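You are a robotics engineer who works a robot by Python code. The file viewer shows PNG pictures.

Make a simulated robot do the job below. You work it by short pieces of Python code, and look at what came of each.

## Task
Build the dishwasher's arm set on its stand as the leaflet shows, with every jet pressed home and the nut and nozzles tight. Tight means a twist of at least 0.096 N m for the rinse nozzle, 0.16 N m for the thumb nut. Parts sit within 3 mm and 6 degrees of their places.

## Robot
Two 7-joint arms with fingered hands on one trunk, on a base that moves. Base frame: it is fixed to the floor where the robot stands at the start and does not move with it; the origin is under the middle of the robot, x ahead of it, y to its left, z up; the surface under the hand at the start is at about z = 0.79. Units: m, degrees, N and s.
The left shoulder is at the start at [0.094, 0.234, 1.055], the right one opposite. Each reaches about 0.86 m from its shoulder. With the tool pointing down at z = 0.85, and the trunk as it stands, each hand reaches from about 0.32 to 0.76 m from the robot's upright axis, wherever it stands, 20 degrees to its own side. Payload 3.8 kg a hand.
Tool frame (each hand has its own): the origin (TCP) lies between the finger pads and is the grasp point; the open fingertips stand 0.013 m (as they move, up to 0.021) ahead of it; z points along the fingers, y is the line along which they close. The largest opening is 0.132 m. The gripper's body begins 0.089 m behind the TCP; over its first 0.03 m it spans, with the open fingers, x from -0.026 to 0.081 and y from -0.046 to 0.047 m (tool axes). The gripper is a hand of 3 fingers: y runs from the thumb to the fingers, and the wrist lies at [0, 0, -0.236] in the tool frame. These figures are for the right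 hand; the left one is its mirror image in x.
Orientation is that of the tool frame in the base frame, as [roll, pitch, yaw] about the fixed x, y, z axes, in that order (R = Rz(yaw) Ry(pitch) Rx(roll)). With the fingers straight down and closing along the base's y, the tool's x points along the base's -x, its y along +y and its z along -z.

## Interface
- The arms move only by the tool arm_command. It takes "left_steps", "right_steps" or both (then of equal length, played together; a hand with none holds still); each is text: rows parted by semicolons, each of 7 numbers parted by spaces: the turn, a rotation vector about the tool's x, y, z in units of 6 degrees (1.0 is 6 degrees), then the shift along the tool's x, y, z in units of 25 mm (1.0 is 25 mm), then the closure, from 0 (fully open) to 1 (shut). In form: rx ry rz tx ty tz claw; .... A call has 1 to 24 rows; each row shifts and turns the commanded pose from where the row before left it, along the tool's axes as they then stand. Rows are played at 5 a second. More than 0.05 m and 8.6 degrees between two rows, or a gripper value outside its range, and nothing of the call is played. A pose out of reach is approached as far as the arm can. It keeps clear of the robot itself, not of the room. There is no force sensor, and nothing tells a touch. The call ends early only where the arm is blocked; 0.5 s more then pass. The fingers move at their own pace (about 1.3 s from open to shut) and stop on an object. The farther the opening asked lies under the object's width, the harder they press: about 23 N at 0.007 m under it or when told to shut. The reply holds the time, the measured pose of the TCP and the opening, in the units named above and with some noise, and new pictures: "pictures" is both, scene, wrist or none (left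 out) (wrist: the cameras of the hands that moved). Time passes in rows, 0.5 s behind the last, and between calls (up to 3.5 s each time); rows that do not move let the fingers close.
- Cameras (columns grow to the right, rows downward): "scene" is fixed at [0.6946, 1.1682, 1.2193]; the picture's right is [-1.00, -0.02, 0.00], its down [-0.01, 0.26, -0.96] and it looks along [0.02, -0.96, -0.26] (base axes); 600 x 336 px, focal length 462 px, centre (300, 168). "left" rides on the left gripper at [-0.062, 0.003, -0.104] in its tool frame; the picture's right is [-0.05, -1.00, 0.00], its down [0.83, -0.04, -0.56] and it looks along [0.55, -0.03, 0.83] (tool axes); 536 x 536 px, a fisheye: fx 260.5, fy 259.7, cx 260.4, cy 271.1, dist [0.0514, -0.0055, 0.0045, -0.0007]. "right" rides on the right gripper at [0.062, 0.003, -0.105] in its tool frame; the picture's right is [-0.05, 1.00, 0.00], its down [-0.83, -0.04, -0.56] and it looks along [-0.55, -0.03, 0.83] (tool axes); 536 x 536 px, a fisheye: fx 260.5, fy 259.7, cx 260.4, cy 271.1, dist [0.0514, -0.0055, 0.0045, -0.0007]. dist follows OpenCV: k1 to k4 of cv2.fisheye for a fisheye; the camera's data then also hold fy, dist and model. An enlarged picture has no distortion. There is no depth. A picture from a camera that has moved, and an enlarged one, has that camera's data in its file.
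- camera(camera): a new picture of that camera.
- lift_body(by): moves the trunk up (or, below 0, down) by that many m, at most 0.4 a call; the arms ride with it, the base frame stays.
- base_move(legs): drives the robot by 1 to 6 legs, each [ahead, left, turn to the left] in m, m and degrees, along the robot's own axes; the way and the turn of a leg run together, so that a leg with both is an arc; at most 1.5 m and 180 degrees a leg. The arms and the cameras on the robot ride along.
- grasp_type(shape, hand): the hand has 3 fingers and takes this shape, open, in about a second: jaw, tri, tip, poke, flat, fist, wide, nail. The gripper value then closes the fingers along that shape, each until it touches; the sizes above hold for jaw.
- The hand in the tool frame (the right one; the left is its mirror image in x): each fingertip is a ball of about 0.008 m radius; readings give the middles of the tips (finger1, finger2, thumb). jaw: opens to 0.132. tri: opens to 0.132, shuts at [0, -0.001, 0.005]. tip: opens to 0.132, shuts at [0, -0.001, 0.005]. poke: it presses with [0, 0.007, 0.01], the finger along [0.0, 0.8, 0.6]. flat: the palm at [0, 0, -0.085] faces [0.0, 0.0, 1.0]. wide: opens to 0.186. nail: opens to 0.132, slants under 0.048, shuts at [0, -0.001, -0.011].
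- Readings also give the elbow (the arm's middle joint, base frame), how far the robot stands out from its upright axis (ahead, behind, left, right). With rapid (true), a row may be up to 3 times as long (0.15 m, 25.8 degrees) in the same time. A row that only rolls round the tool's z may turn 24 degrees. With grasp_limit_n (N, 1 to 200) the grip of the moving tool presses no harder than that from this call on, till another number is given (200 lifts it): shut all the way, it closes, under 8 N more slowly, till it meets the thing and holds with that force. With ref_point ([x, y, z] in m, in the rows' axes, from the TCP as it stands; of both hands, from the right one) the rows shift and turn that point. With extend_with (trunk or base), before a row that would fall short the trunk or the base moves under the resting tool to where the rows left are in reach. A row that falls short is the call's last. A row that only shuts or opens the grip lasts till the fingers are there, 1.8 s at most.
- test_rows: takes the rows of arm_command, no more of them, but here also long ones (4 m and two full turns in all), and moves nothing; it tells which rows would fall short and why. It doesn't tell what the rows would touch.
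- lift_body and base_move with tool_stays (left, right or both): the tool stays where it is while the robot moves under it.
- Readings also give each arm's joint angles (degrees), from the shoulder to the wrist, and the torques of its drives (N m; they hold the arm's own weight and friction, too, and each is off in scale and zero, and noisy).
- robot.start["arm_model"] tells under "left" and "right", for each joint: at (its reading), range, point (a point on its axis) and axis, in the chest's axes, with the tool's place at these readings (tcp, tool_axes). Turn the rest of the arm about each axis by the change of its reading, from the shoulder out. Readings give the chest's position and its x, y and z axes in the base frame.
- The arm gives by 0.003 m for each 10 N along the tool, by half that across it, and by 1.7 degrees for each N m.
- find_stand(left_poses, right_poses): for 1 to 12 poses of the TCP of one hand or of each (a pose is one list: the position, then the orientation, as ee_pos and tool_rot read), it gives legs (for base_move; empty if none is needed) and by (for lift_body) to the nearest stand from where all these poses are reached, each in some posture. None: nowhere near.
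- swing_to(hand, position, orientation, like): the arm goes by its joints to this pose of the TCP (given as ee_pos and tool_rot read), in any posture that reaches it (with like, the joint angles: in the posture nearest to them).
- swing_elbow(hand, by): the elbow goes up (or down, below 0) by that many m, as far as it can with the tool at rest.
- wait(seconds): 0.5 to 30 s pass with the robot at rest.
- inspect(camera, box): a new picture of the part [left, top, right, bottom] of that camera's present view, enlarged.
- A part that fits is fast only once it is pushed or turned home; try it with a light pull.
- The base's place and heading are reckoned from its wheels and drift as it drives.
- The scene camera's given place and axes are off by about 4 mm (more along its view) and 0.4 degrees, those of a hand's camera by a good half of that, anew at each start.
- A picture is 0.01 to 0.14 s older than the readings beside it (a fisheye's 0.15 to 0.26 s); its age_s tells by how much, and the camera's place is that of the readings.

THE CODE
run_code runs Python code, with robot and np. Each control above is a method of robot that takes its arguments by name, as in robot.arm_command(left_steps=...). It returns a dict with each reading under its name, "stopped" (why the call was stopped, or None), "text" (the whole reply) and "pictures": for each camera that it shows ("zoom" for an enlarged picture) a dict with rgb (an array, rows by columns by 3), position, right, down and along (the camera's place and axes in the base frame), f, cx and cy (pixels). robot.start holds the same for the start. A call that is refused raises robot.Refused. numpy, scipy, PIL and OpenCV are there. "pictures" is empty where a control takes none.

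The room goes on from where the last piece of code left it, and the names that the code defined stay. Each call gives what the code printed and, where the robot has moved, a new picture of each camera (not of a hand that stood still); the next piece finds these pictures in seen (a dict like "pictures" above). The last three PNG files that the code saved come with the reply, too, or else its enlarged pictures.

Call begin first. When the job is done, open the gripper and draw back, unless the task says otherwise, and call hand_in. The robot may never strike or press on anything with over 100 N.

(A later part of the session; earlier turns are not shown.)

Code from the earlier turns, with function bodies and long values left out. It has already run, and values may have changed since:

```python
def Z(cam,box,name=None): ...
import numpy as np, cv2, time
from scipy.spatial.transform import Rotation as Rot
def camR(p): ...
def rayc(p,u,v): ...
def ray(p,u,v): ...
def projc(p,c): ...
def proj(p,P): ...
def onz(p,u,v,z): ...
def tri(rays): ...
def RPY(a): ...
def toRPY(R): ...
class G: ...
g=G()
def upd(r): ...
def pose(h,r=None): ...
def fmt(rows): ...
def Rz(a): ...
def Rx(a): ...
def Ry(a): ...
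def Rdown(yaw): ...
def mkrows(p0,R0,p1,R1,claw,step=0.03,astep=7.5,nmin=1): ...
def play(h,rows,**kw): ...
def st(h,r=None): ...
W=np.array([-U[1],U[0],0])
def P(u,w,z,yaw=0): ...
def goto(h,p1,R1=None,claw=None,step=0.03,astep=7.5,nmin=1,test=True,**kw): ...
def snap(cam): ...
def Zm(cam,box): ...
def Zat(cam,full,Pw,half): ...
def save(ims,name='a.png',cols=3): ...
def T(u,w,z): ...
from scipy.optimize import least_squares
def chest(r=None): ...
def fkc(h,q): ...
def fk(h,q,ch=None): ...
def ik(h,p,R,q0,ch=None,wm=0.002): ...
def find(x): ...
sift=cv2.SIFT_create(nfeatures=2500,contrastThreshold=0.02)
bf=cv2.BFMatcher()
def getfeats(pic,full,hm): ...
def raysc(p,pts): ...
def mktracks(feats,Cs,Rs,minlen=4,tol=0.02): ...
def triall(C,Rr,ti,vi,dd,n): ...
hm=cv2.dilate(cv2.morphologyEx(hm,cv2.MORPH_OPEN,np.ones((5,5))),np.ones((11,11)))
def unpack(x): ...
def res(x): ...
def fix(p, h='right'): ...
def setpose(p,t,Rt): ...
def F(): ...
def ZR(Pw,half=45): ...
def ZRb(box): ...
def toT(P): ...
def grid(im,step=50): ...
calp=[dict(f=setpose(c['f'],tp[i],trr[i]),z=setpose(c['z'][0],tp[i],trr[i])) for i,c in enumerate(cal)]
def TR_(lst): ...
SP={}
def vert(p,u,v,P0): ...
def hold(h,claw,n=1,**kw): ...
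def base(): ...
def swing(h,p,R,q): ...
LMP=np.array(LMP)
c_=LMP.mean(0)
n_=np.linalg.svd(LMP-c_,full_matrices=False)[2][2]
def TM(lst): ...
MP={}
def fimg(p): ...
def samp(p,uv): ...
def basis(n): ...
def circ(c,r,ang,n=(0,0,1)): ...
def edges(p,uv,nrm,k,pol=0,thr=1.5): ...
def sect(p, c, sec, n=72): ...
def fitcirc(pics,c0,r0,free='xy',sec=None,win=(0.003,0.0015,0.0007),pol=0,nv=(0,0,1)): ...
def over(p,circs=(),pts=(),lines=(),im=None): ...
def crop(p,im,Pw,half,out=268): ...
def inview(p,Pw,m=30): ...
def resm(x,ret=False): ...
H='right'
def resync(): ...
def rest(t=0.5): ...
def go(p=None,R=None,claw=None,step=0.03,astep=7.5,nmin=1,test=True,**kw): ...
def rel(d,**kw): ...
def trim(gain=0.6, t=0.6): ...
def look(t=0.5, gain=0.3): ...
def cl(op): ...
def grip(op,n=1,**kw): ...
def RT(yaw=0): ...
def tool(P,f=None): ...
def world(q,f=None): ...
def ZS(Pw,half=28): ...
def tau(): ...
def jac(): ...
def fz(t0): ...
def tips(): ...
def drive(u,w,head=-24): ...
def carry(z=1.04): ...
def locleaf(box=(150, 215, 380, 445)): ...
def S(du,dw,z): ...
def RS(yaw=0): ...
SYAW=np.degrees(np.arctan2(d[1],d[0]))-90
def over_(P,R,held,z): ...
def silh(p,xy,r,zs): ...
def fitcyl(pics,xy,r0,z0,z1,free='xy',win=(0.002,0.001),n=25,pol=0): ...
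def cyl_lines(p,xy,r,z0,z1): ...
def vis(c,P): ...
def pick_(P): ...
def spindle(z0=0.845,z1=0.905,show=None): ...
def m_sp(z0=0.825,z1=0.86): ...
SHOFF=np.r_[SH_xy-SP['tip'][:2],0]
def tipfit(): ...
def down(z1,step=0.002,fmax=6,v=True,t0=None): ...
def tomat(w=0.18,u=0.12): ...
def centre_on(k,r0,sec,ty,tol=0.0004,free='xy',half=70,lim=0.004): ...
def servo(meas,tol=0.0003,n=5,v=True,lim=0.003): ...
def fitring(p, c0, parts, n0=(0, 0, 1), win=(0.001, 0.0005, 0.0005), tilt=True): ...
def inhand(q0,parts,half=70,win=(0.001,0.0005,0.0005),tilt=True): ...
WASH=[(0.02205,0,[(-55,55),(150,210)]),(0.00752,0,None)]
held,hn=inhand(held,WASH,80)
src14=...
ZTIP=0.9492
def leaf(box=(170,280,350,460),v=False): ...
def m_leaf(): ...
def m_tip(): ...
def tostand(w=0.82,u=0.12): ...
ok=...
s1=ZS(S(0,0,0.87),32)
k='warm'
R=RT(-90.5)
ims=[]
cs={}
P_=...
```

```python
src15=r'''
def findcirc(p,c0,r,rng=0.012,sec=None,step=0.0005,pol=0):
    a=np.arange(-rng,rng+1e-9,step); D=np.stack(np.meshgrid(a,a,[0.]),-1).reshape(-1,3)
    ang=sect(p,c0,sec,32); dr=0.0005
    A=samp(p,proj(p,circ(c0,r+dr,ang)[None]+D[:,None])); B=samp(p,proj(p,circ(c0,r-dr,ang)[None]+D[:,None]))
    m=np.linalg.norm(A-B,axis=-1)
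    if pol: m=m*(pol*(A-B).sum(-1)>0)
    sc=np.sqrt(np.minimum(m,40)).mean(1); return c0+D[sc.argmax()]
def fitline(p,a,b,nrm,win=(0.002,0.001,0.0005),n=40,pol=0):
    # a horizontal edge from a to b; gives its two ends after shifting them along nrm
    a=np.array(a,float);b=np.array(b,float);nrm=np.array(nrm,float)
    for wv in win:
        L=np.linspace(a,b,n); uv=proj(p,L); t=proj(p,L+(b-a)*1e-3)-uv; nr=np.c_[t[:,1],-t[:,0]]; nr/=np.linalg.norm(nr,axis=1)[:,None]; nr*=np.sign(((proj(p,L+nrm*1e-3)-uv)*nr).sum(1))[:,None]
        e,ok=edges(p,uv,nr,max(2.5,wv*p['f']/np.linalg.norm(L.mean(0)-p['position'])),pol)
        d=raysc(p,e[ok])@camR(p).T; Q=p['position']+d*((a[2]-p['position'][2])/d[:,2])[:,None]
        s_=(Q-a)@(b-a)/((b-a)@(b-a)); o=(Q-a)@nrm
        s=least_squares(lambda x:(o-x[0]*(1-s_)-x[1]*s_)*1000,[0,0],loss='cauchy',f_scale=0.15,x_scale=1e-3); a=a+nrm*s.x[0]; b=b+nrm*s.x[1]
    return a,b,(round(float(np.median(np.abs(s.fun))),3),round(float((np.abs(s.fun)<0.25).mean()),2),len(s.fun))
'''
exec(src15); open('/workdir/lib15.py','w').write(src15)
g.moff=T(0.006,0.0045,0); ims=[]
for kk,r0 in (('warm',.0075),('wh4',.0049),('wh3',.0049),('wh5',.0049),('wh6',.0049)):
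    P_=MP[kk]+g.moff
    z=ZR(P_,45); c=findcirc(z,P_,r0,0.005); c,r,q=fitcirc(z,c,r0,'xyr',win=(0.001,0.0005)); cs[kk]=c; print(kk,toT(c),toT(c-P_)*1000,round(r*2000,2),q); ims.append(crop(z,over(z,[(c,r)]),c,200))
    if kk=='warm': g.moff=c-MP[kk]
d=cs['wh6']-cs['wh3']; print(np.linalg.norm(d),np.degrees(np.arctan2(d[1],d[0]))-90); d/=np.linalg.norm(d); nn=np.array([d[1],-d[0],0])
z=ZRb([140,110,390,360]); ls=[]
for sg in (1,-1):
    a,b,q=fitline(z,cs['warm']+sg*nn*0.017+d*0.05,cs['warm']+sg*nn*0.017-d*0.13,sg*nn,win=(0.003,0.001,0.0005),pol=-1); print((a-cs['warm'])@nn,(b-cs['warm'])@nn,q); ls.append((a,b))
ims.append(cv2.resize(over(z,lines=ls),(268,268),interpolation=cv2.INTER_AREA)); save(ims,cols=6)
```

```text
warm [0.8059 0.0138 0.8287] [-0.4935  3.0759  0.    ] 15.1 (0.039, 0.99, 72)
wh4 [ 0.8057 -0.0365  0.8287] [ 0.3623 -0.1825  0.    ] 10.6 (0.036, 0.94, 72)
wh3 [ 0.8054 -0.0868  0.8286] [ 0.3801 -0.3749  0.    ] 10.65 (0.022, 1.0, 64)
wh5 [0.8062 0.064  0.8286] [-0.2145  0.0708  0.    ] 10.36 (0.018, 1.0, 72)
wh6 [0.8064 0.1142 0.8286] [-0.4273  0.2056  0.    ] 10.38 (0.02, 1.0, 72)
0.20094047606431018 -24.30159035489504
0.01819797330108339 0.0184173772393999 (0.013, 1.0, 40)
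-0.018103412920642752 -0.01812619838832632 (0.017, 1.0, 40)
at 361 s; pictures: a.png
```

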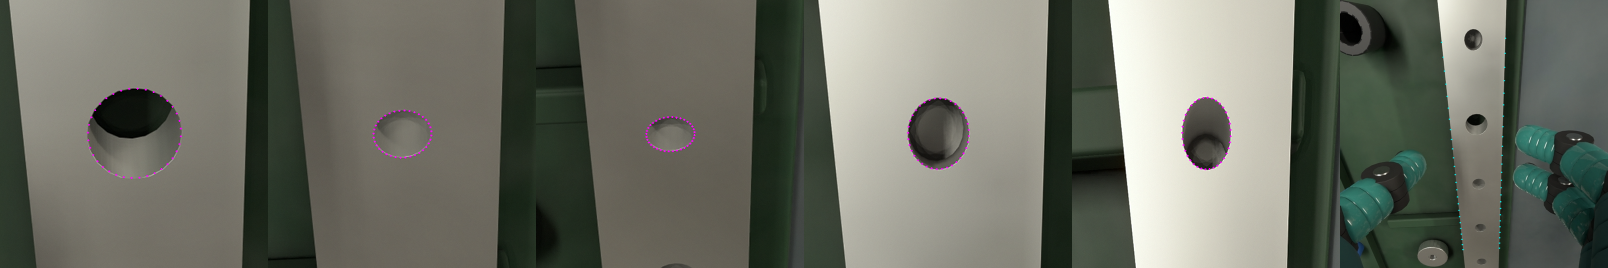

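```python
MP['warm'][2]=0.8294
R=Rdown(-24.3-90)
go(over_(cs['warm'],R,np.array([0,0.0,0]),0.85),R,step=0.008); print(trim())
centre_on('warm',0.0075,None,0.0,half=45)
ok=down(0.828,step=0.006,fmax=4); centre_on('warm',0.0075,None,0.0,half=45,tol=0.0006)
def barpose(c0,ax,v=True,half=45,ks=(0,-1,-2,1),wd=0.018,ims=None):
    # holes of the bar (k*50 mm along ax) -> centre and direction, with the depth from their spacing
    rs=[]
    for kk in ks:
        P_=c0+ax*0.05*kk; z=ZR(P_,half); r0=0.0075 if kk==0 else 0.0052
        c=findcirc(z,P_,r0,0.004); c,r,q=fitcirc(z,c,r0,'xyr',win=(0.001,0.0005)); 
        if ims is not None: ims.append(crop(z,over(z,[(c,r)]),c,200))
        if q[1]>0.75: rs.append((kk,z['position'],(c-z['position'])/np.linalg.norm(c-z['position'])))
    def f(x):
        a=x[3:]/np.linalg.norm(x[3:]); return np.r_[np.concatenate([np.cross(x[:3]+a*0.05*kk-o,d) for kk,o,d in rs])*1000,np.linalg.norm(x[3:])-1]
    s=least_squares(f,np.r_[c0,ax]); c=s.x[:3];a=s.x[3:]/np.linalg.norm(s.x[3:]); at=a@g.full['tR']
    if v: print('bar',np.round(tool(c)*1000,2),'yaw',round(np.degrees(at[1]/at[0]),2),'pitch',round(np.degrees(at[2]/at[0]),2),'n',len(rs),'res',round(np.abs(s.fun).max(),2))
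    return c,a
c,a=barpose(g.c,W); t_free=tau()
grip(0.0,grasp_limit_n=200); look(0.8); print(g.last['right_opening'],tips()); c,a=barpose(c,a); bc,ba=tool(c),a@g.full['tR']
rel([0,0,0.024],step=0.006); look(); print('load',fz(t_free)); ims=[]; c,a=barpose(world(bc),g.full['tR']@ba,ims=ims); bc,ba=tool(c),a@g.full['tR']
save(ims+[ZS(g.cp,50)],cols=5)
```

```text
(array([-0.8089,  0.4784,  0.9985]), array([-0.0541, -0.0784,  0.1915]))
  off [0.74 0.17]  off [-0.3   0.63]  off [ 0.48 -0.78]  off [0.54 0.22]  off [-0.46 -0.31]
0.8441:0.4 0.8381:0.2 0.8321:0.5 0.8280:-0.3 
  off [-0.96  0.31]  off [0.46 0.75]  off [-0.57 -0.07]
bar [-0.46 -0.07 -1.62] yaw 0.2 pitch -0.06 n 4 res 0.03
0.033 [[11.1, 22.9, 4.9], [-12.6, 22.5, 4.9], [-0.3, -24.4, 3.2]]
bar [-0.37 -0.2  -2.05] yaw 0.17 pitch -0.07 n 4 res 0.01
load -3.488763519695768
bar [-0.37 -0.16 -1.87] yaw 0.13 pitch -0.4 n 4 res 0.02
at 377 s; pictures: scene, right
```

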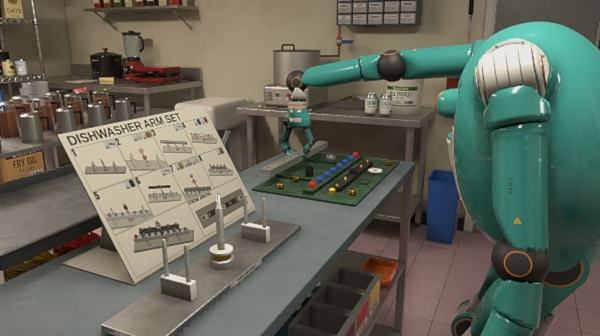

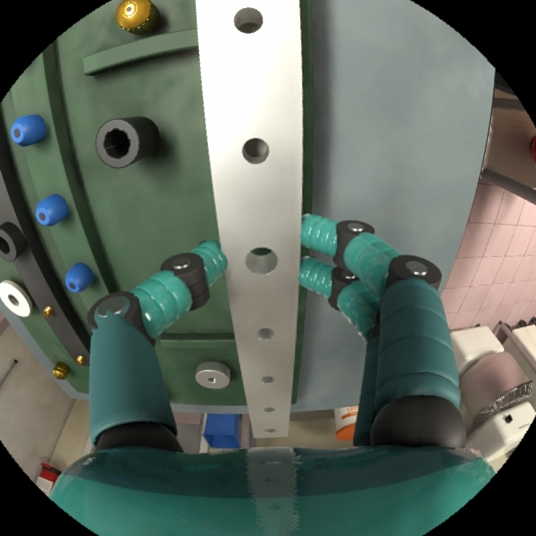

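```python
src16=r'''
def carry(z=1.04,R=None):
    bp,bR=base(); go([g.cp[0],g.cp[1],z],step=0.02); p=bp+bR@[0.46,-0.20,z]; go(p,RT(0) if R is None else R,step=0.02)
'''
exec(src16); open('/workdir/lib16.py','w').write(src16)
carry(1.03,g.cR); drive(0.12,0.82); look(0)
print(toT(g.cp),g.last['right_opening']); c,a=barpose(world(bc),g.full['tR']@ba); bc,ba=tool(c),a@g.full['tR']
go(T(0.56,0.70,1.01),step=0.015); look()
z=ZRb([290,70,470,250]); save([z])
```

```text
[0.5793 0.6245 1.0317] 0.033
bar [-0.42  0.02 -1.46] yaw 0.09 pitch -0.72 n 4 res 0.01
at 390 s; pictures: scene, right, left, a.png
```

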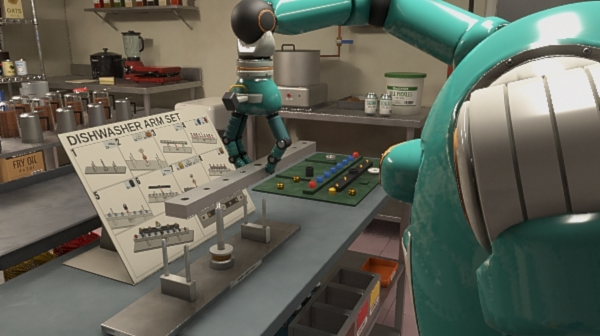

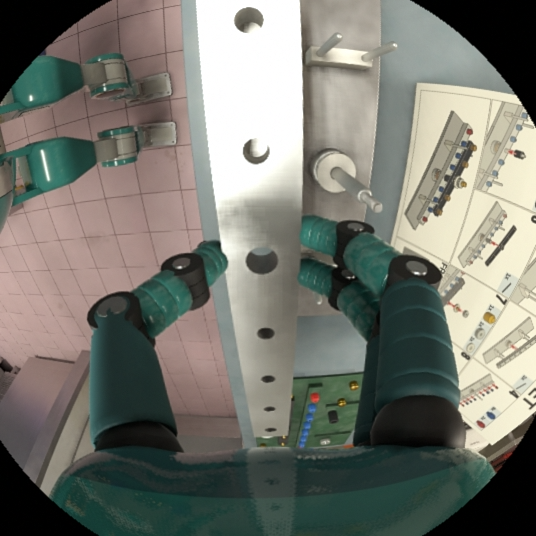

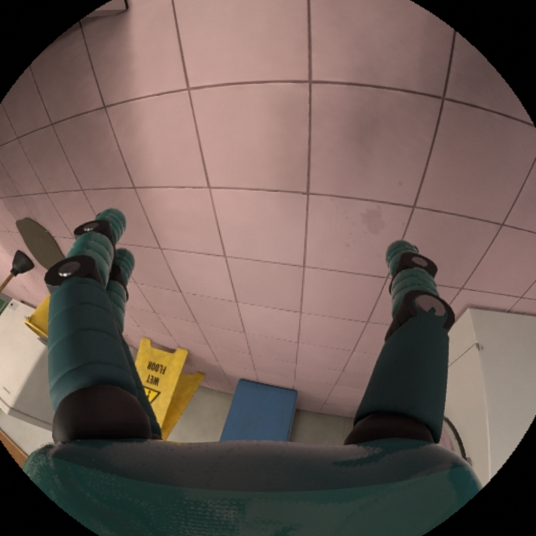

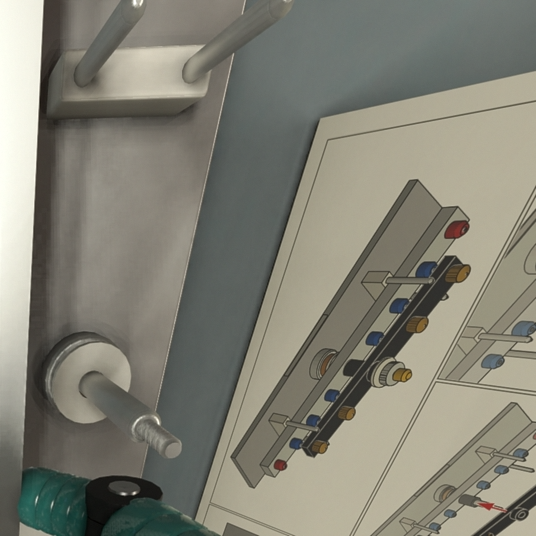

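```python
src17=r'''
LN=n_*np.sign(n_[2]); LE1=np.cross([0,0,1.],LN); LE1/=np.linalg.norm(LE1); LE2=np.cross(LN,LE1); LC=c_.copy(); LRES=0.0005
_a=(LMP-LC)@LE1;_b=(LMP-LC)@LE2
LA=np.arange(_a.min()-0.008,_a.max()+0.008,LRES); LB=np.arange(_b.max()+0.008,_b.min()-0.008,-LRES)
LG=LC+LA[None,:,None]*LE1+LB[:,None,None]*LE2
def rectify(p,x=None):
    piv=SP['tip']; Gd=LG if x is None else (LG-piv)@Rz(x[3]).T+piv+x[:3]
    c=(Gd-p['position'])@camR(p); uv=projc(p,c).astype(np.float32)-0.5
    ok=(c[...,2]>0.02)&(uv[...,0]>3)&(uv[...,0]<532)&(uv[...,1]>3)&(uv[...,1]<532)
    im=cv2.remap(cv2.cvtColor(p['rgb'],cv2.COLOR_RGB2GRAY),uv[...,0],uv[...,1],cv2.INTER_CUBIC,borderMode=cv2.BORDER_REPLICATE)
    return im,(ok*255).astype(np.uint8)
def rfeats(im,mk):
    k,d=sift.detectAndCompute(im,cv2.erode(mk,np.ones((9,9))))
    if not k: return np.zeros((0,3)),np.zeros((0,128),np.float32)
    pts=np.array([q.pt for q in k])-0.25
    return LC+(LA[0]+pts[:,:1]*LRES)*LE1+(LB[0]-pts[:,1:]*LRES)*LE2,d
g.x=np.zeros(4)
def leaf(box=None,v=False,nz=2):
    f=g.full; piv=SP['tip']; x0=g.x.copy()
    if box is None:
        Gd=((LG[::40,::40]-piv)@Rz(x0[3]).T+piv+x0[:3]).reshape(-1,3); uv=proj(f,Gd); uv=uv[(uv[:,0]>15)&(uv[:,0]<520)&(uv[:,1]>15)&(uv[:,1]<445)&(np.hypot(uv[:,0]-260,uv[:,1]-271)<255)]
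        uv=uv[hm[uv[:,1].astype(int),uv[:,0].astype(int)]==0]; boxes=[]
        for _ in range(nz):
            if len(uv)<8: break
            cnt=(np.abs(uv[:,None]-uv[None]).max(-1)<80).sum(1); cc=np.clip(uv[cnt.argmax()],90,446); boxes.append([cc[0]-90,cc[1]-90,cc[0]+90,cc[1]+90]); uv=uv[np.abs(uv-cc).max(1)>80]
    else: boxes=[box]
    Pw=[];D=[]
    for b in boxes:
        z=ZRb(b); Q,d=rfeats(*rectify(z,x0))
        if len(Q)<5: continue
        for m in bf.match(d,RD):
            if m.distance<230 and np.linalg.norm(Q[m.queryIdx]-RP[m.trainIdx])<0.04:
                Pw.append(RP[m.trainIdx]); q=(Q[m.queryIdx]-piv)@Rz(x0[3]).T+piv+x0[:3]-f['position']; D.append(q/np.linalg.norm(q))
    if len(Pw)<15: raise RuntimeError('leaflet not found')
    Pw=np.array(Pw);D=np.array(D)
    def ff(x):
        c=(Pw-piv)@Rz(x[3]).T+piv+x[:3]-f['position']; c/=np.linalg.norm(c,axis=1)[:,None]; return ((c-D)*700).ravel()
    x=x0
    for fs in (20,3,0.5): s=least_squares(ff,x,loss='cauchy',f_scale=fs,x_scale=[1e-3,1e-3,1e-3,0.1]); x=s.x
    n=int((np.abs(s.fun).reshape(-1,3).max(1)<1).sum())
    if v or n<30: print('leaflet',np.round(x[:3]*1000,2),round(x[3],2),'inliers',n,'of',len(Pw))
    if n<15: raise RuntimeError('leaflet not found')
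    g.sp=piv+[x[0],x[1],0]+SHOFF; g.syaw=SYAW+x[3]; g.cp=g.cp-[0,0,x[2]]; g.full=setpose(f,f['tcp']-[0,0,x[2]],f['tR']); g.x=x*[1,1,0,1]; return x
def tostand(w=0.82,u=0.12):
    carry(); drive(u,w); look(0); leaf(); return leaf(v=True)
'''
exec(src17); open('/workdir/lib17.py','w').write(src17)
RP=[];RD=[]
for i in (0,3,4,9,14,15,16,17,23):
    im,mk=rectify(calp[i]['z']); uv=proj(calp[i]['f'],LG).astype(int).clip(0,535); mk[hm[uv[...,1],uv[...,0]]>0]=0
    Q,d=rfeats(im,mk); RP.append(Q);RD.append(d)
RP=np.vstack(RP);RD=np.vstack(RD); print(len(RP))
for i in range(2): leaf(v=True)
z=ZR(S(0,0,0.93),45); c,r,q=fitcirc(z,S(0,0,ZTIP),0.00297,'xy',win=(0.0015,0.0008,0.0005)); print('tip vs leaflet',toT(c-S(0,0,ZTIP))*1000,q)
a_,b_,q=fitcyl(z,g.sp,0.00694,0.86,0.91,'b'); print('shaft',toT(np.r_[a_-g.sp[:2],0])*1000,q)
z2=ZR(S(0,0.125,0.87),60); ls=[]
for du in (-0.02285,0.02285):
    a_,b_,q=fitcyl(z2,S(du,0.125,0.87),0.004,0.85,0.895,'b'); print('pin',toT(np.r_[a_-S(du,0.125,0)[:2],0])*1000,q); ls+=cyl_lines(z2,S(du,.125,0),.004,.845,.898)
save([over(z,[(S(0,0,ZTIP),.003)],lines=cyl_lines(z,g.sp,.007,.85,.915)),over(z2,lines=ls)])
```

```text
20076
leaflet [ 6.69  2.23 -0.59] 0.32 inliers 1044 of 1242
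leaflet [ 6.65  2.2  -0.02] 0.33 inliers 947 of 1070
tip vs leaflet [-0.1148  0.4005  0.    ] (0.019, 0.97, 72)
shaft [0.1215 0.1654 0.    ] (0.065, 0.92, 51)
pin [-0.1596  0.1512  0.    ] (0.161, 0.92, 51)
pin [-0.1697  0.2826  0.    ] (0.061, 0.88, 50)
at 390 s; pictures: a.png
```

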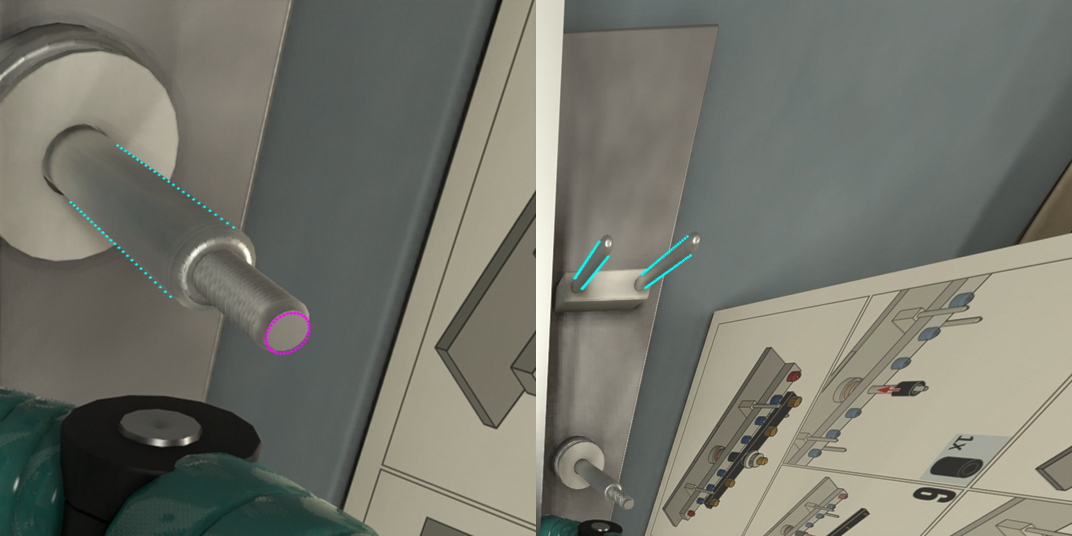

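```python
src18=r'''
def barR(ba):
    R=RS(-90); w=Rz(g.syaw)@[0,1.,0]; a=R@ba; v=np.cross(a,w); return Rot.from_rotvec(v).as_matrix()@R
def bar_align(zmid=0.010,tol=0.0003,n=5,ks=(0,-1,-2,1),**kw):
    global bc,ba
    for i in range(n):
        look(0.5,0.15); leaf()
        if i==0 and ks:
            c,a=barpose(world(bc),g.full['tR']@ba,ks=ks,**kw); bc,ba=tool(c),a@g.full['tR']
        Rt=barR(ba); er=Rot.from_matrix(Rt@g.full['tR'].T).as_rotvec(); nb=np.cross(ba,[0,1,0]); nb*=np.sign(nb[2])
        d=(g.sp-(g.full['tcp']+Rt@(bc+zmid*nb)))[:2]
        print('  off(u,w)',np.round(toT(np.r_[d,0])[:2]*1000,2),'rot',np.round(toT(np.degrees(er)),2))
        if np.linalg.norm(d)>0.004 or np.linalg.norm(er)>0.03: raise RuntimeError('too large')
        if (np.linalg.norm(d)<tol and abs(er[2])<0.002 and np.linalg.norm(er)<0.006) or i==n-1: break
        k=0.85 if np.linalg.norm(d)>0.001 else 0.6
        go(g.cp+k*np.r_[d,0],Rot.from_rotvec(0.8*er).as_matrix()@g.cR)
'''
exec(src18); open('/workdir/lib18.py','w').write(src18)
R=barR(ba); go(over_(g.sp,R,bc,1.0),R,step=0.012); go([g.cp[0],g.cp[1],0.975],step=0.008)
bar_align(tol=0.0005)
ok=down(0.946,step=0.004,fmax=4)
look(); leaf(v=True); z=ZR(world(bc),50)
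save([over(z,[(S(0,0,ZTIP),.003),(world(bc),.0075)]),ZS(S(0,0,0.92),70)])
```

```text
bar [-0.4   0.01 -1.4 ] yaw 0.14 pitch -0.66 n 4 res 0.02
  off(u,w) [ 1.38 -0.27] rot [-0.17 -0.02 -0.37]
  off(u,w) [-0.07 -0.39] rot [0.27 0.12 0.17]
  off(u,w) [-0.43 -0.8 ] rot [-0.11 -0.08  0.22]
  off(u,w) [ 0.56 -0.09] rot [-0.15 -0.04  0.17]
  off(u,w) [-0.18  0.2 ] rot [ 0.12  0.01 -0.09]
0.9711:0.1 0.9671:-0.3 0.9631:-0.6 0.9591:-0.5 0.9551:-0.3 0.9511:-0.1 0.9471:-1.1 0.9460:0.3 
leaflet [7.66 0.97 0.02] 0.32 inliers 330 of 420
at 403 s; pictures: scene, right, a.png
```

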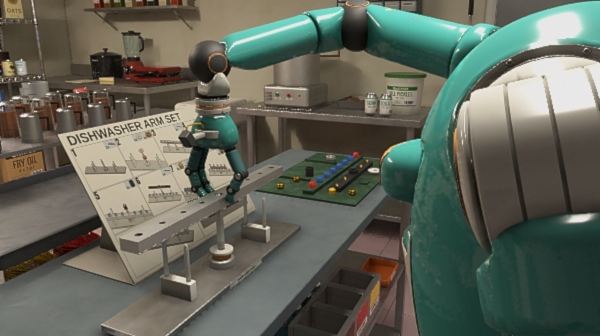

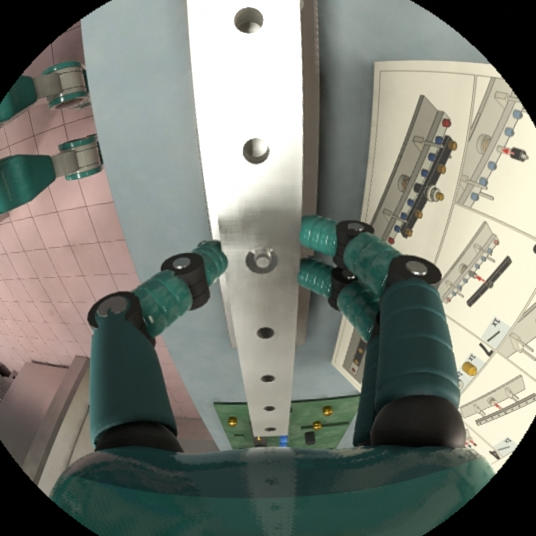

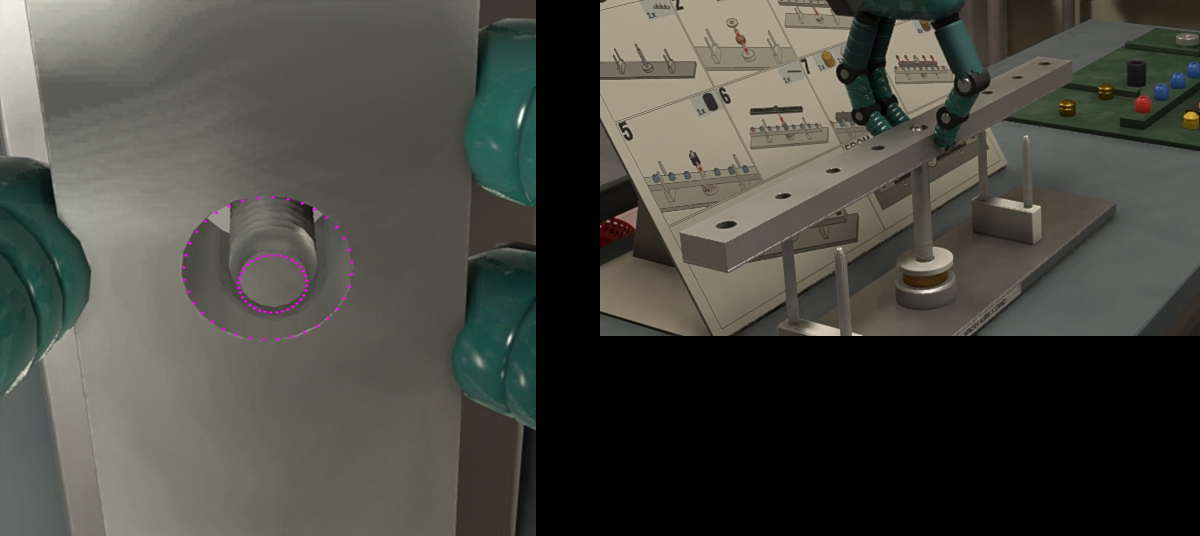

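```python
ok=down(0.941,step=0.0025,fmax=4)
held=bc+[0,0,0.0]
def m_tip():
    leaf(); return (tipfit()-world(held))[:2]
servo(m_tip)
print('rot',toT(np.degrees(Rot.from_matrix(barR(ba)@g.full['tR'].T).as_rotvec())))
t0=tau()
ok=down(0.927,step=0.0015,fmax=4,t0=t0)
look(); leaf(); print('rot',toT(np.degrees(Rot.from_matrix(barR(ba)@g.full['tR'].T).as_rotvec())))
c,a=barpose(world(bc),g.full['tR']@ba,ks=(-1,-2,1))
save([ZR(world(bc),60),ZS(S(0,0.125,0.90),30),ZS(S(0,-0.125,0.90),28)])
```

```text
0.9432:0.2 0.9410:0.6 
  off [ 0.93 -0.21]  off [ 0.92 -0.15]  off [-0.67  0.24]  off [ 0.33 -0.35]  off [-0.46 -0.14]
rot [ 0.1268  0.0032 -0.0842]
0.9388:0.6 0.9373:0.2 0.9358:0.1 0.9343:0.4 0.9328:0.7 0.9313:1.1 0.9298:0.5 0.9283:0.8 0.9270:-0.0 
rot [ 0.125   0.012  -0.0851]
bar [-0.42 -0.1  -1.15] yaw 0.15 pitch -0.7 n 3 res 0.0
at 414 s; pictures: scene, right, a.png
```

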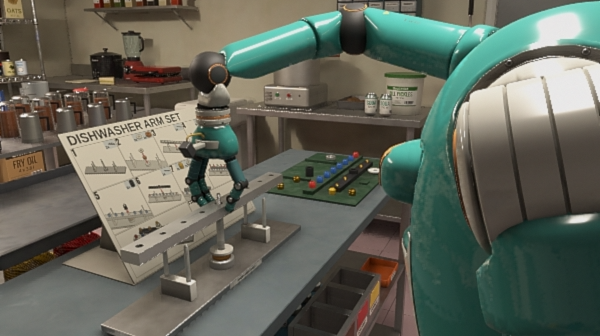

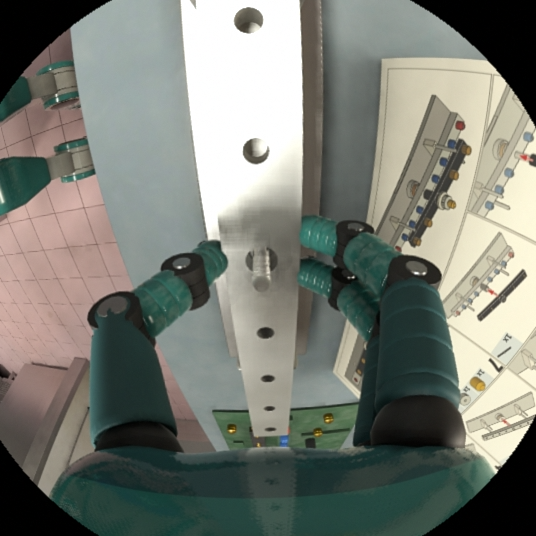

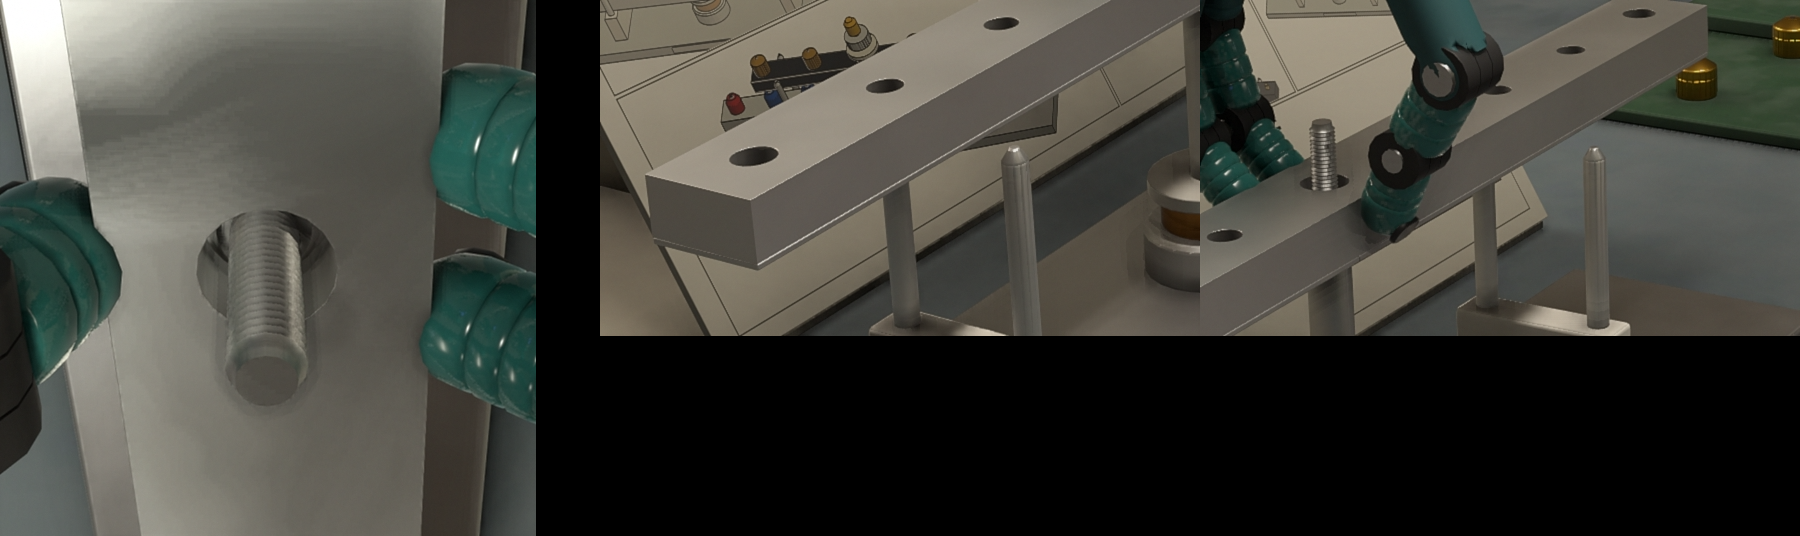

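```python
ok=down(0.912,step=0.0015,fmax=3,t0=t0)
look(); c,a=barpose(world(bc),g.full['tR']@ba,ks=(-1,-2,1))
at=a@g.full['tR']
if ok and abs(at[2]-ba[2])<0.02:
    ok=down(0.876,step=0.004,fmax=4,t0=t0) and down(0.8675,step=0.0015,fmax=4,t0=t0)
look(); c,a=barpose(world(bc),g.full['tR']@ba,ks=(-1,-2,1))
save([ZS(S(0,0.125,0.85),30),ZS(S(0,-0.06,0.85),30)],cols=2)
```

```text
0.9262:0.0 0.9247:0.6 0.9232:0.4 0.9217:0.8 0.9202:1.0 0.9187:0.7 0.9172:0.4 0.9157:0.3 0.9142:-0.2 0.9127:0.4 0.9120:0.8 
bar [-0.42 -0.1  -1.1 ] yaw 0.15 pitch -0.73 n 3 res 0.0
0.9080:-0.4 0.9040:-0.5 0.9000:-0.7 0.8960:0.5 0.8920:-0.5 0.8880:0.5 0.8840:-1.0 0.8800:0.1 0.8760:-0.3 0.8760:-0.5 
0.8745:-0.2 0.8730:0.6 0.8715:0.1 0.8700:0.3 0.8685:0.0 0.8675:0.2 
bar [-0.36 -0.23 -1.6 ] yaw 0.15 pitch -0.66 n 1 res 0.0
at 429 s; pictures: scene, right, a.png
```

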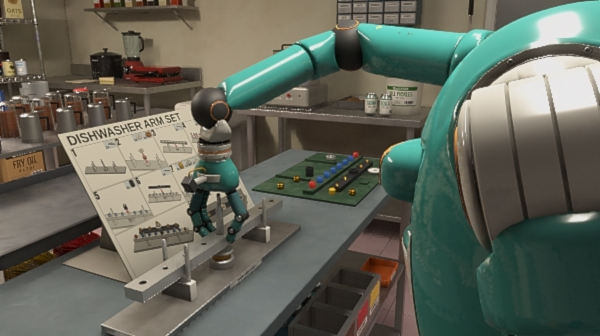

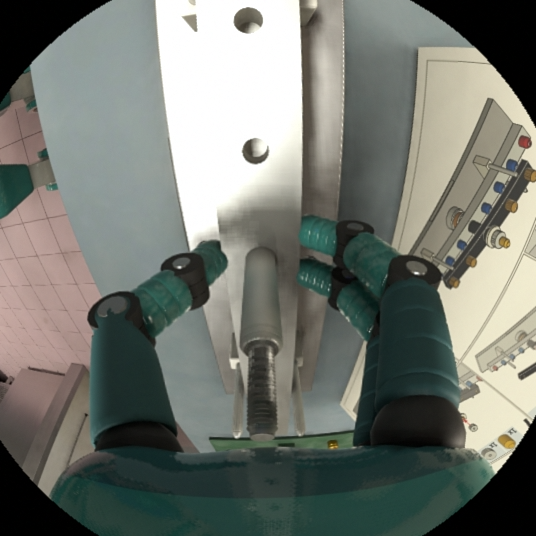

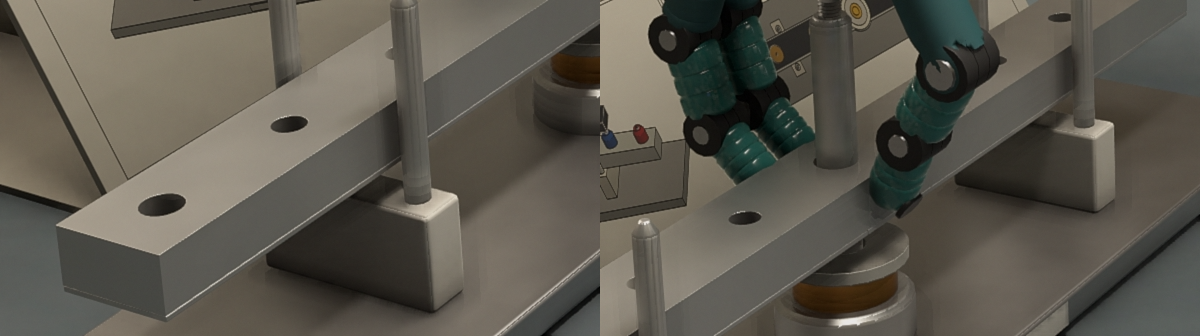

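```python
ok=down(0.8635,step=0.001,fmax=2.2,t0=t0)
if not ok: rel([0,0,0.0012])
hold(H,1.0,n=2,grasp_limit_n=6); hold(H,1.0,n=2,grasp_limit_n=2); rest(); print(fz(t0))
grip(0.040,grasp_limit_n=200); grip(0.052); rest(); look(); leaf(v=True)
ims=[]; c,a=barpose(S(0,0,0.860),Rz(g.syaw)@[0,1.,0],ks=(1,2),ims=ims); print(c-g.sp*[1,1,0],a@Rz(g.syaw))
save([ZS(S(0,0.125,0.85),30),ZS(S(0,-0.06,0.85),30)],cols=2)
```

```text
0.8666:0.3 0.8656:0.6 0.8646:0.2 0.8636:-0.1 0.8635:-0.7 
6.397670998883823
leaflet [6.87 0.97 0.2 ] 0.32 inliers 64 of 78
bar [-0.74 -0.65  5.68] yaw 0.35 pitch -0.76 n 2 res 0.0
[-0.0002  0.0003  0.8577] [ 0.0026  1.     -0.0007]
at 436 s; pictures: scene, right, a.png
```

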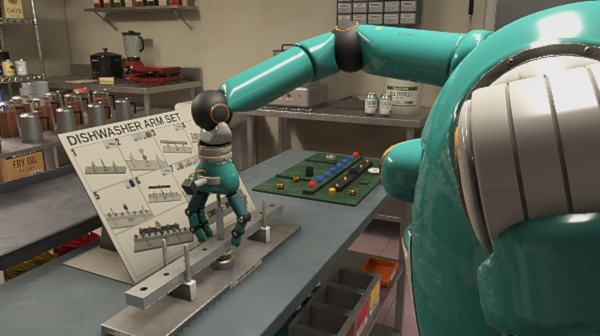

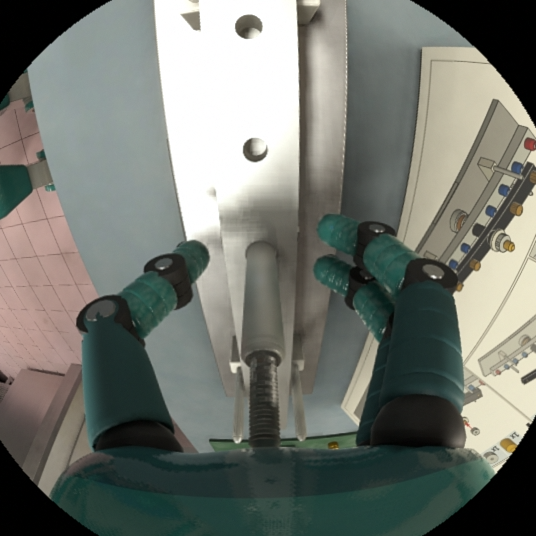

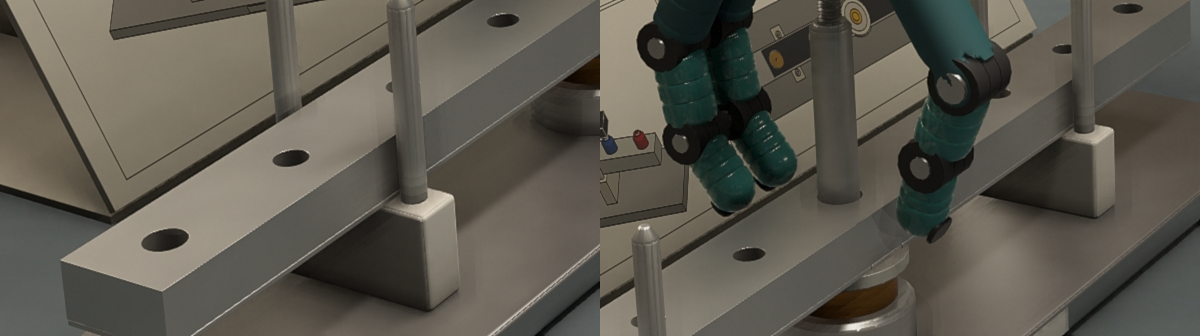

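```python
go([g.cp[0],g.cp[1],0.985],step=0.012)
go(S(-0.03,0,1.0),RS(0),claw=0.0); trim(); look(); leaf(v=True)
ims=[]
for kk in (-4,-3,-2,-1,1,2,3,4):
    P_=S(0,0.05*kk,0.858); z=ZR(P_,45); c=findcirc(z,P_,0.0052,0.003); c,r,q=fitcirc(z,c,0.0052,'xyr',win=(0.001,0.0005)); print(kk,(c-g.sp)[:2]@Rz(g.syaw)[:2,:2]*1000,round(r*2000,2),q); ims.append(crop(z,over(z,[(c,r)]),c,120,200))
save(ims,'a.png',cols=8)
tomat(0.28,0.12)
k='j7'; R=RT(-90); P_=MP[k]+g.moff
go(over_(P_,R,np.array([0,0.002,0]),0.96),R,claw=cl(0.030)); go([g.cp[0],g.cp[1],0.865]); print(trim()); f=look(); st(H)
z=ZR(P_,45); c=findcirc(z,P_,0.0025,0.012,pol=1); c,r,q=fitcirc(z,c,0.0025,'xyr',win=(0.001,0.0005)); print(toT(c-P_)*1000,r,q); g.moff=c-MP[k]
z2=ZR(MP['j6']+g.moff,45); z3=ZR(MP['j5']+g.moff,45)
save([over(z,[(c,r)]),z2,z3],'b.png')
```

```text
leaflet [6.55 1.13 0.79] 0.34 inliers 815 of 889
-4 [  -2.0427 -199.9364] 10.12 (0.116, 0.66, 50)
-3 [  -0.8382 -149.7322] 10.22 (0.04, 0.93, 67)
-2 [ -0.6853 -99.7571] 10.25 (0.022, 1.0, 72)
-1 [ -0.5105 -49.8025] 10.31 (0.021, 1.0, 72)
1 [-0.3104 49.9335] 10.29 (0.027, 1.0, 72)
2 [-0.1492 99.8443] 10.24 (0.019, 1.0, 72)
3 [ -0.0283 149.6751] 10.15 (0.027, 0.86, 71)
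4 [  0.2023 199.3477] 11.8 (0.032, 0.75, 57)
(array([0.0637, 1.5255, 0.7212]), array([ 0.1984, -0.2994, -0.0449]))
right [0.672, -0.1342, 0.8654] [-179.9, 0.3, 66.0] open 0.0311 q [104.0, 47.3, -95.1, 81.8, 99.7, -71.2, 54.4] tau [17.15, 4.77, 6.46, -1.06, 0.04, -0.08, 0.02]
[ 5.6612 -2.9024  0.    ] 0.002764322660999248 (0.021, 1.0, 72)
at 459 s; pictures: scene, right, left, a.png, b.png
```

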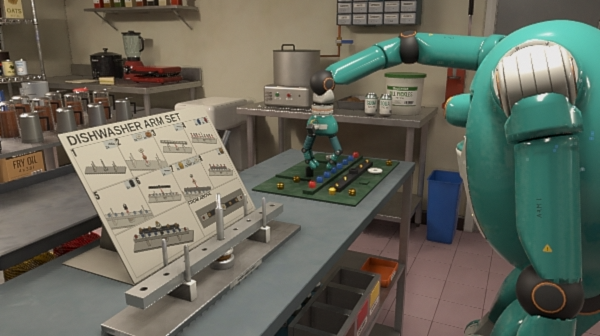

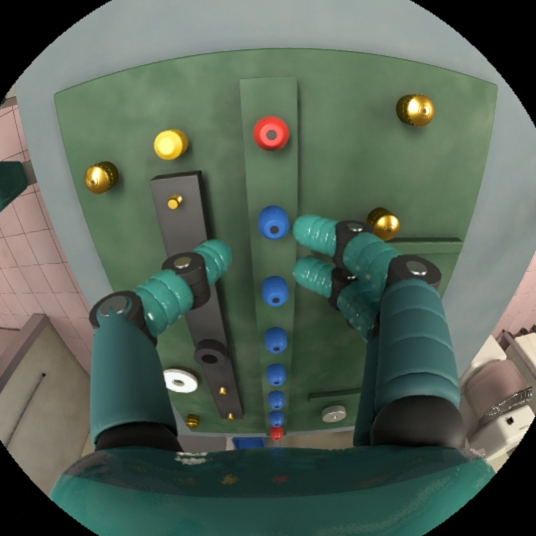

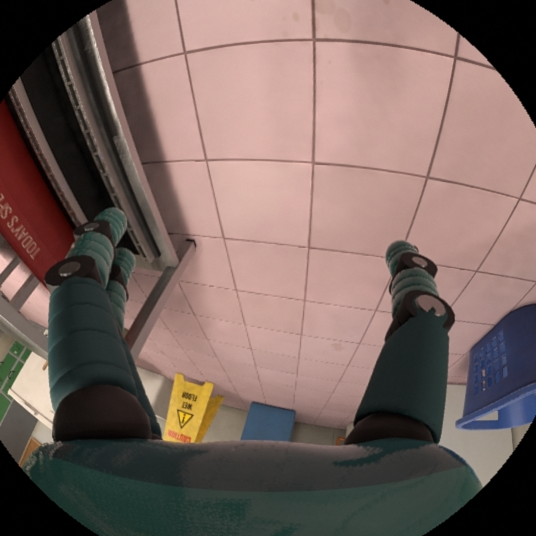

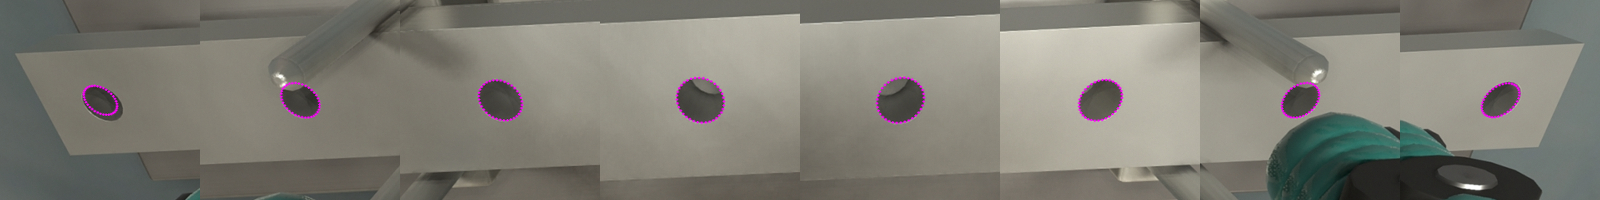

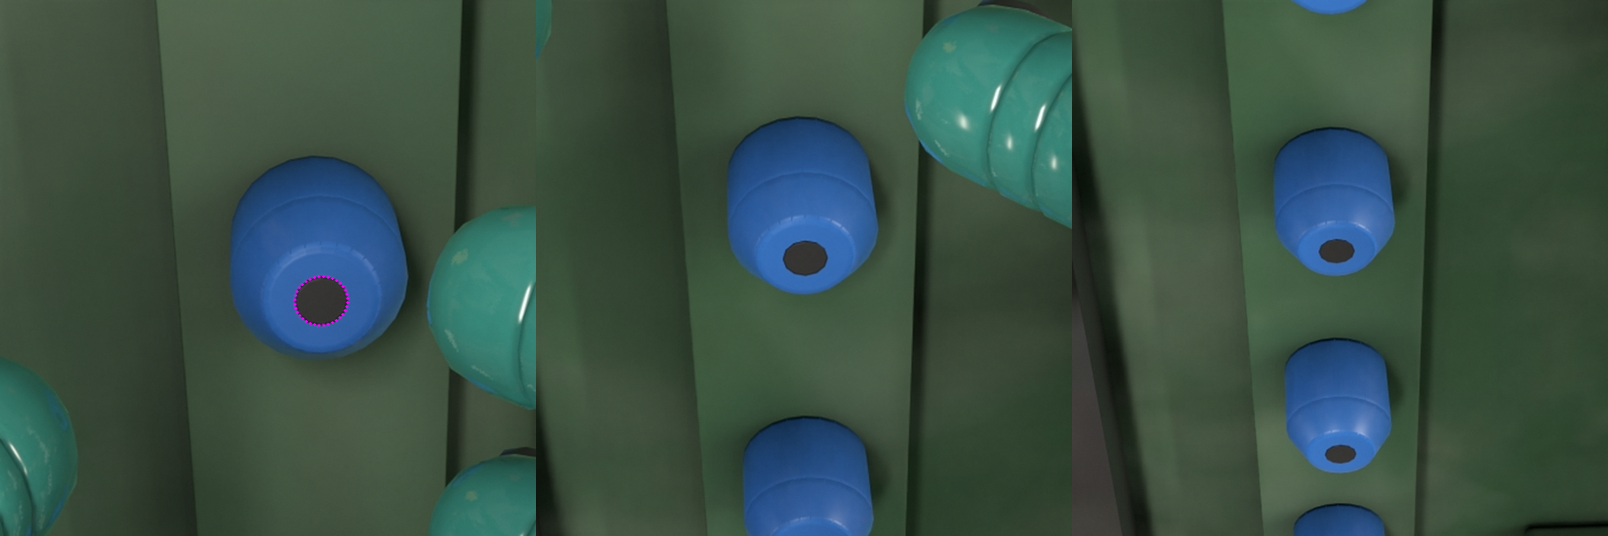

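```python
ims=[]
for zz,kk in ((z,'j7'),(z2,'j6'),(z3,'j5')):
    P_=MP[kk]+g.moff; c=findcirc(zz,P_,0.00275,0.003,pol=1); c,r,q=fitcirc(zz,c,0.00275,'xyr',win=(0.001,0.0005)); print(kk,toT(c),r,q)
    _,rb,q=fitcyl(zz,c,0.01,c[2]-0.017,c[2]-0.010,'r'); print(' body r',rb,q)
    c1,_,q=fitcirc(zz,c-[0,0,0.008],rb,'z',[(140,220)],win=(0.001,0.0005)); print(' crease',(c1-c)[2],q)
    c2,_,q=fitcirc(zz,c-[0,0,0.019],rb,'z',[(140,220)],win=(0.002,0.0005)); print(' foot',(c2-c)[2],q)
    ims.append(over(zz,[(c,r),(c1,rb),(c2,rb)]))
save(ims)
```

```text
j7 [0.6754 0.1485 0.828 ] 0.002764323106307969 (0.021, 1.0, 72)
 body r 0.009531186212027441 (0.027, 1.0, 50)
 crease -0.004985276230920488 (0.044, 0.71, 17)
 foot -0.017043779209779397 (0.023, 1.0, 17)
j6 [0.6753 0.0935 0.8281] 0.0027661159264081654 (0.027, 1.0, 72)
 body r 0.009511719664311044 (0.024, 1.0, 50)
 crease -0.007607824500027394 (0.176, 0.5, 2)
 foot -0.017066446864724027 (0.019, 1.0, 17)
j5 [0.6751 0.0383 0.8281] 0.0027588083490871452 (0.024, 1.0, 72)
 body r 0.009535917511236842 (0.012, 1.0, 50)
 crease -0.007399935160100846 (0.026, 1.0, 3)
 foot -0.017037007908387025 (0.018, 1.0, 17)
at 459 s; pictures: a.png
```

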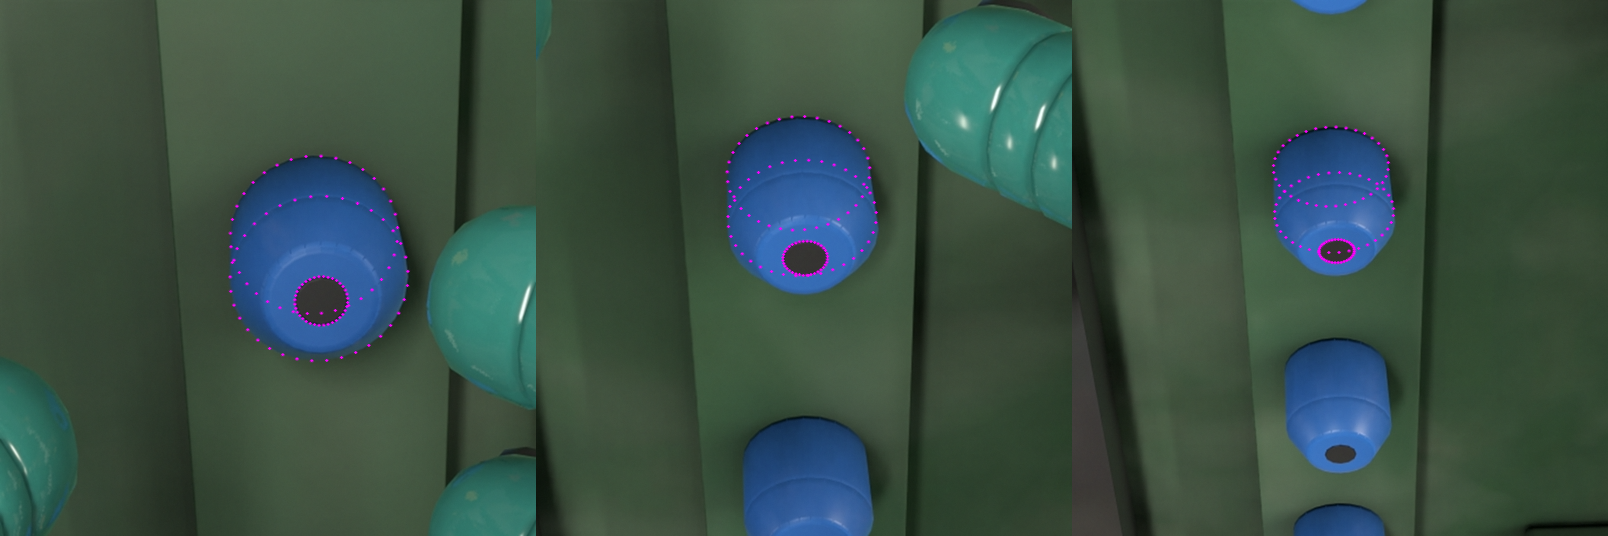

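```python
src19=r'''
JET=[(0.00276,0,None),(0.00952,-0.01705,[(145,215)])]
def centre_dot(k,ty,tol=0.0005,n=4,lim=0.004,rng=0.003):
    def m():
        P_=MP[k]+g.moff; g.z=ZR(P_,45); c=findcirc(g.z,P_,0.00276,rng,pol=1); c,r,q=fitcirc(g.z,c,0.00276,'xy',win=(0.001,0.0005))
        if q[1]<0.8: raise RuntimeError('poor fit %s'%(q,))
        g.moff[:2]=(c-MP[k])[:2]; g.c=c
        return (c-world([0,ty,tool(c)[2]]))[:2]
    return servo(m,tol=tol,lim=lim,n=n)
def jetpose(q0,v=True,half=45):
    # top dot, body outline and foot of a jet -> top centre and axis in the tool frame
    z=ZR(world(q0+[0,0,0.008]),half); c=findcirc(z,world(q0),0.00276,0.003,pol=1); c,r,q=fitcirc(z,c,0.00276,'xyz',win=(0.001,0.0005,0.0005))
    g.z=z; return c,q
'''
exec(src19); open('/workdir/lib19.py','w').write(src19)
for i in range(1,9): MP['j%d'%i][2]=0.8283
k='j7'; go(over_(MP[k]+g.moff,R,np.array([0,0.003,0]),0.846),step=0.006); centre_dot(k,0.003)
ok=down(0.829,step=0.004,fmax=3); centre_dot(k,0.003,tol=0.0006); ok=down(0.8252,step=0.001,fmax=2.2)
if not ok: rel([0,0,0.001])
look(); h0=tool(g.c); c,q=jetpose(h0); print(tool(c)*1000,q,h0*1000); a=g.z['rgb']
grip(0.0,grasp_limit_n=12); look(0.8); print(g.last['right_opening'],tips()); c,q=jetpose(tool(c)); print(tool(c)*1000,q); h1=tool(c); b=g.z['rgb']; t0=tau()
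for i in range(4): rel([0,0,0.004]); print(round(fz(t0),1),end=' ')
rel([0,0,0.025],step=0.008); look(); c,q=jetpose(h1); print(tool(c)*1000,q)
save([a,b,g.z],'a.png'); save([ZS(g.cp-[0,0,0.02])],'b.png')
```

```text
off [-0.62  0.05]  off [-0.31 -0.02]
0.8415:0.7 0.8375:-0.5 0.8335:0.5 0.8295:0.5 0.8290:0.2 
  off [ 0.55 -0.42]  off [ 0.8 -0.7]  off [-0.09 -0.23]
0.8279:0.2 0.8269:1.2 0.8259:0.5 0.8252:0.5 
[-1.0969  3.1726 -2.946 ] (0.022, 1.0, 72) [-0.0535  2.6736 -3.1425]
0.0107 [[11.3, 12.0, 5.5], [-11.7, 14.1, 5.2], [0.1, -12.7, 3.8]]
[-0.7833  3.4599 -2.8413] (0.025, 1.0, 72)
-0.7 -0.2 -0.3 -1.4 [-1.2968  3.1765 -2.1616] (0.023, 1.0, 72)
at 474 s; pictures: scene, right, a.png, b.png
```

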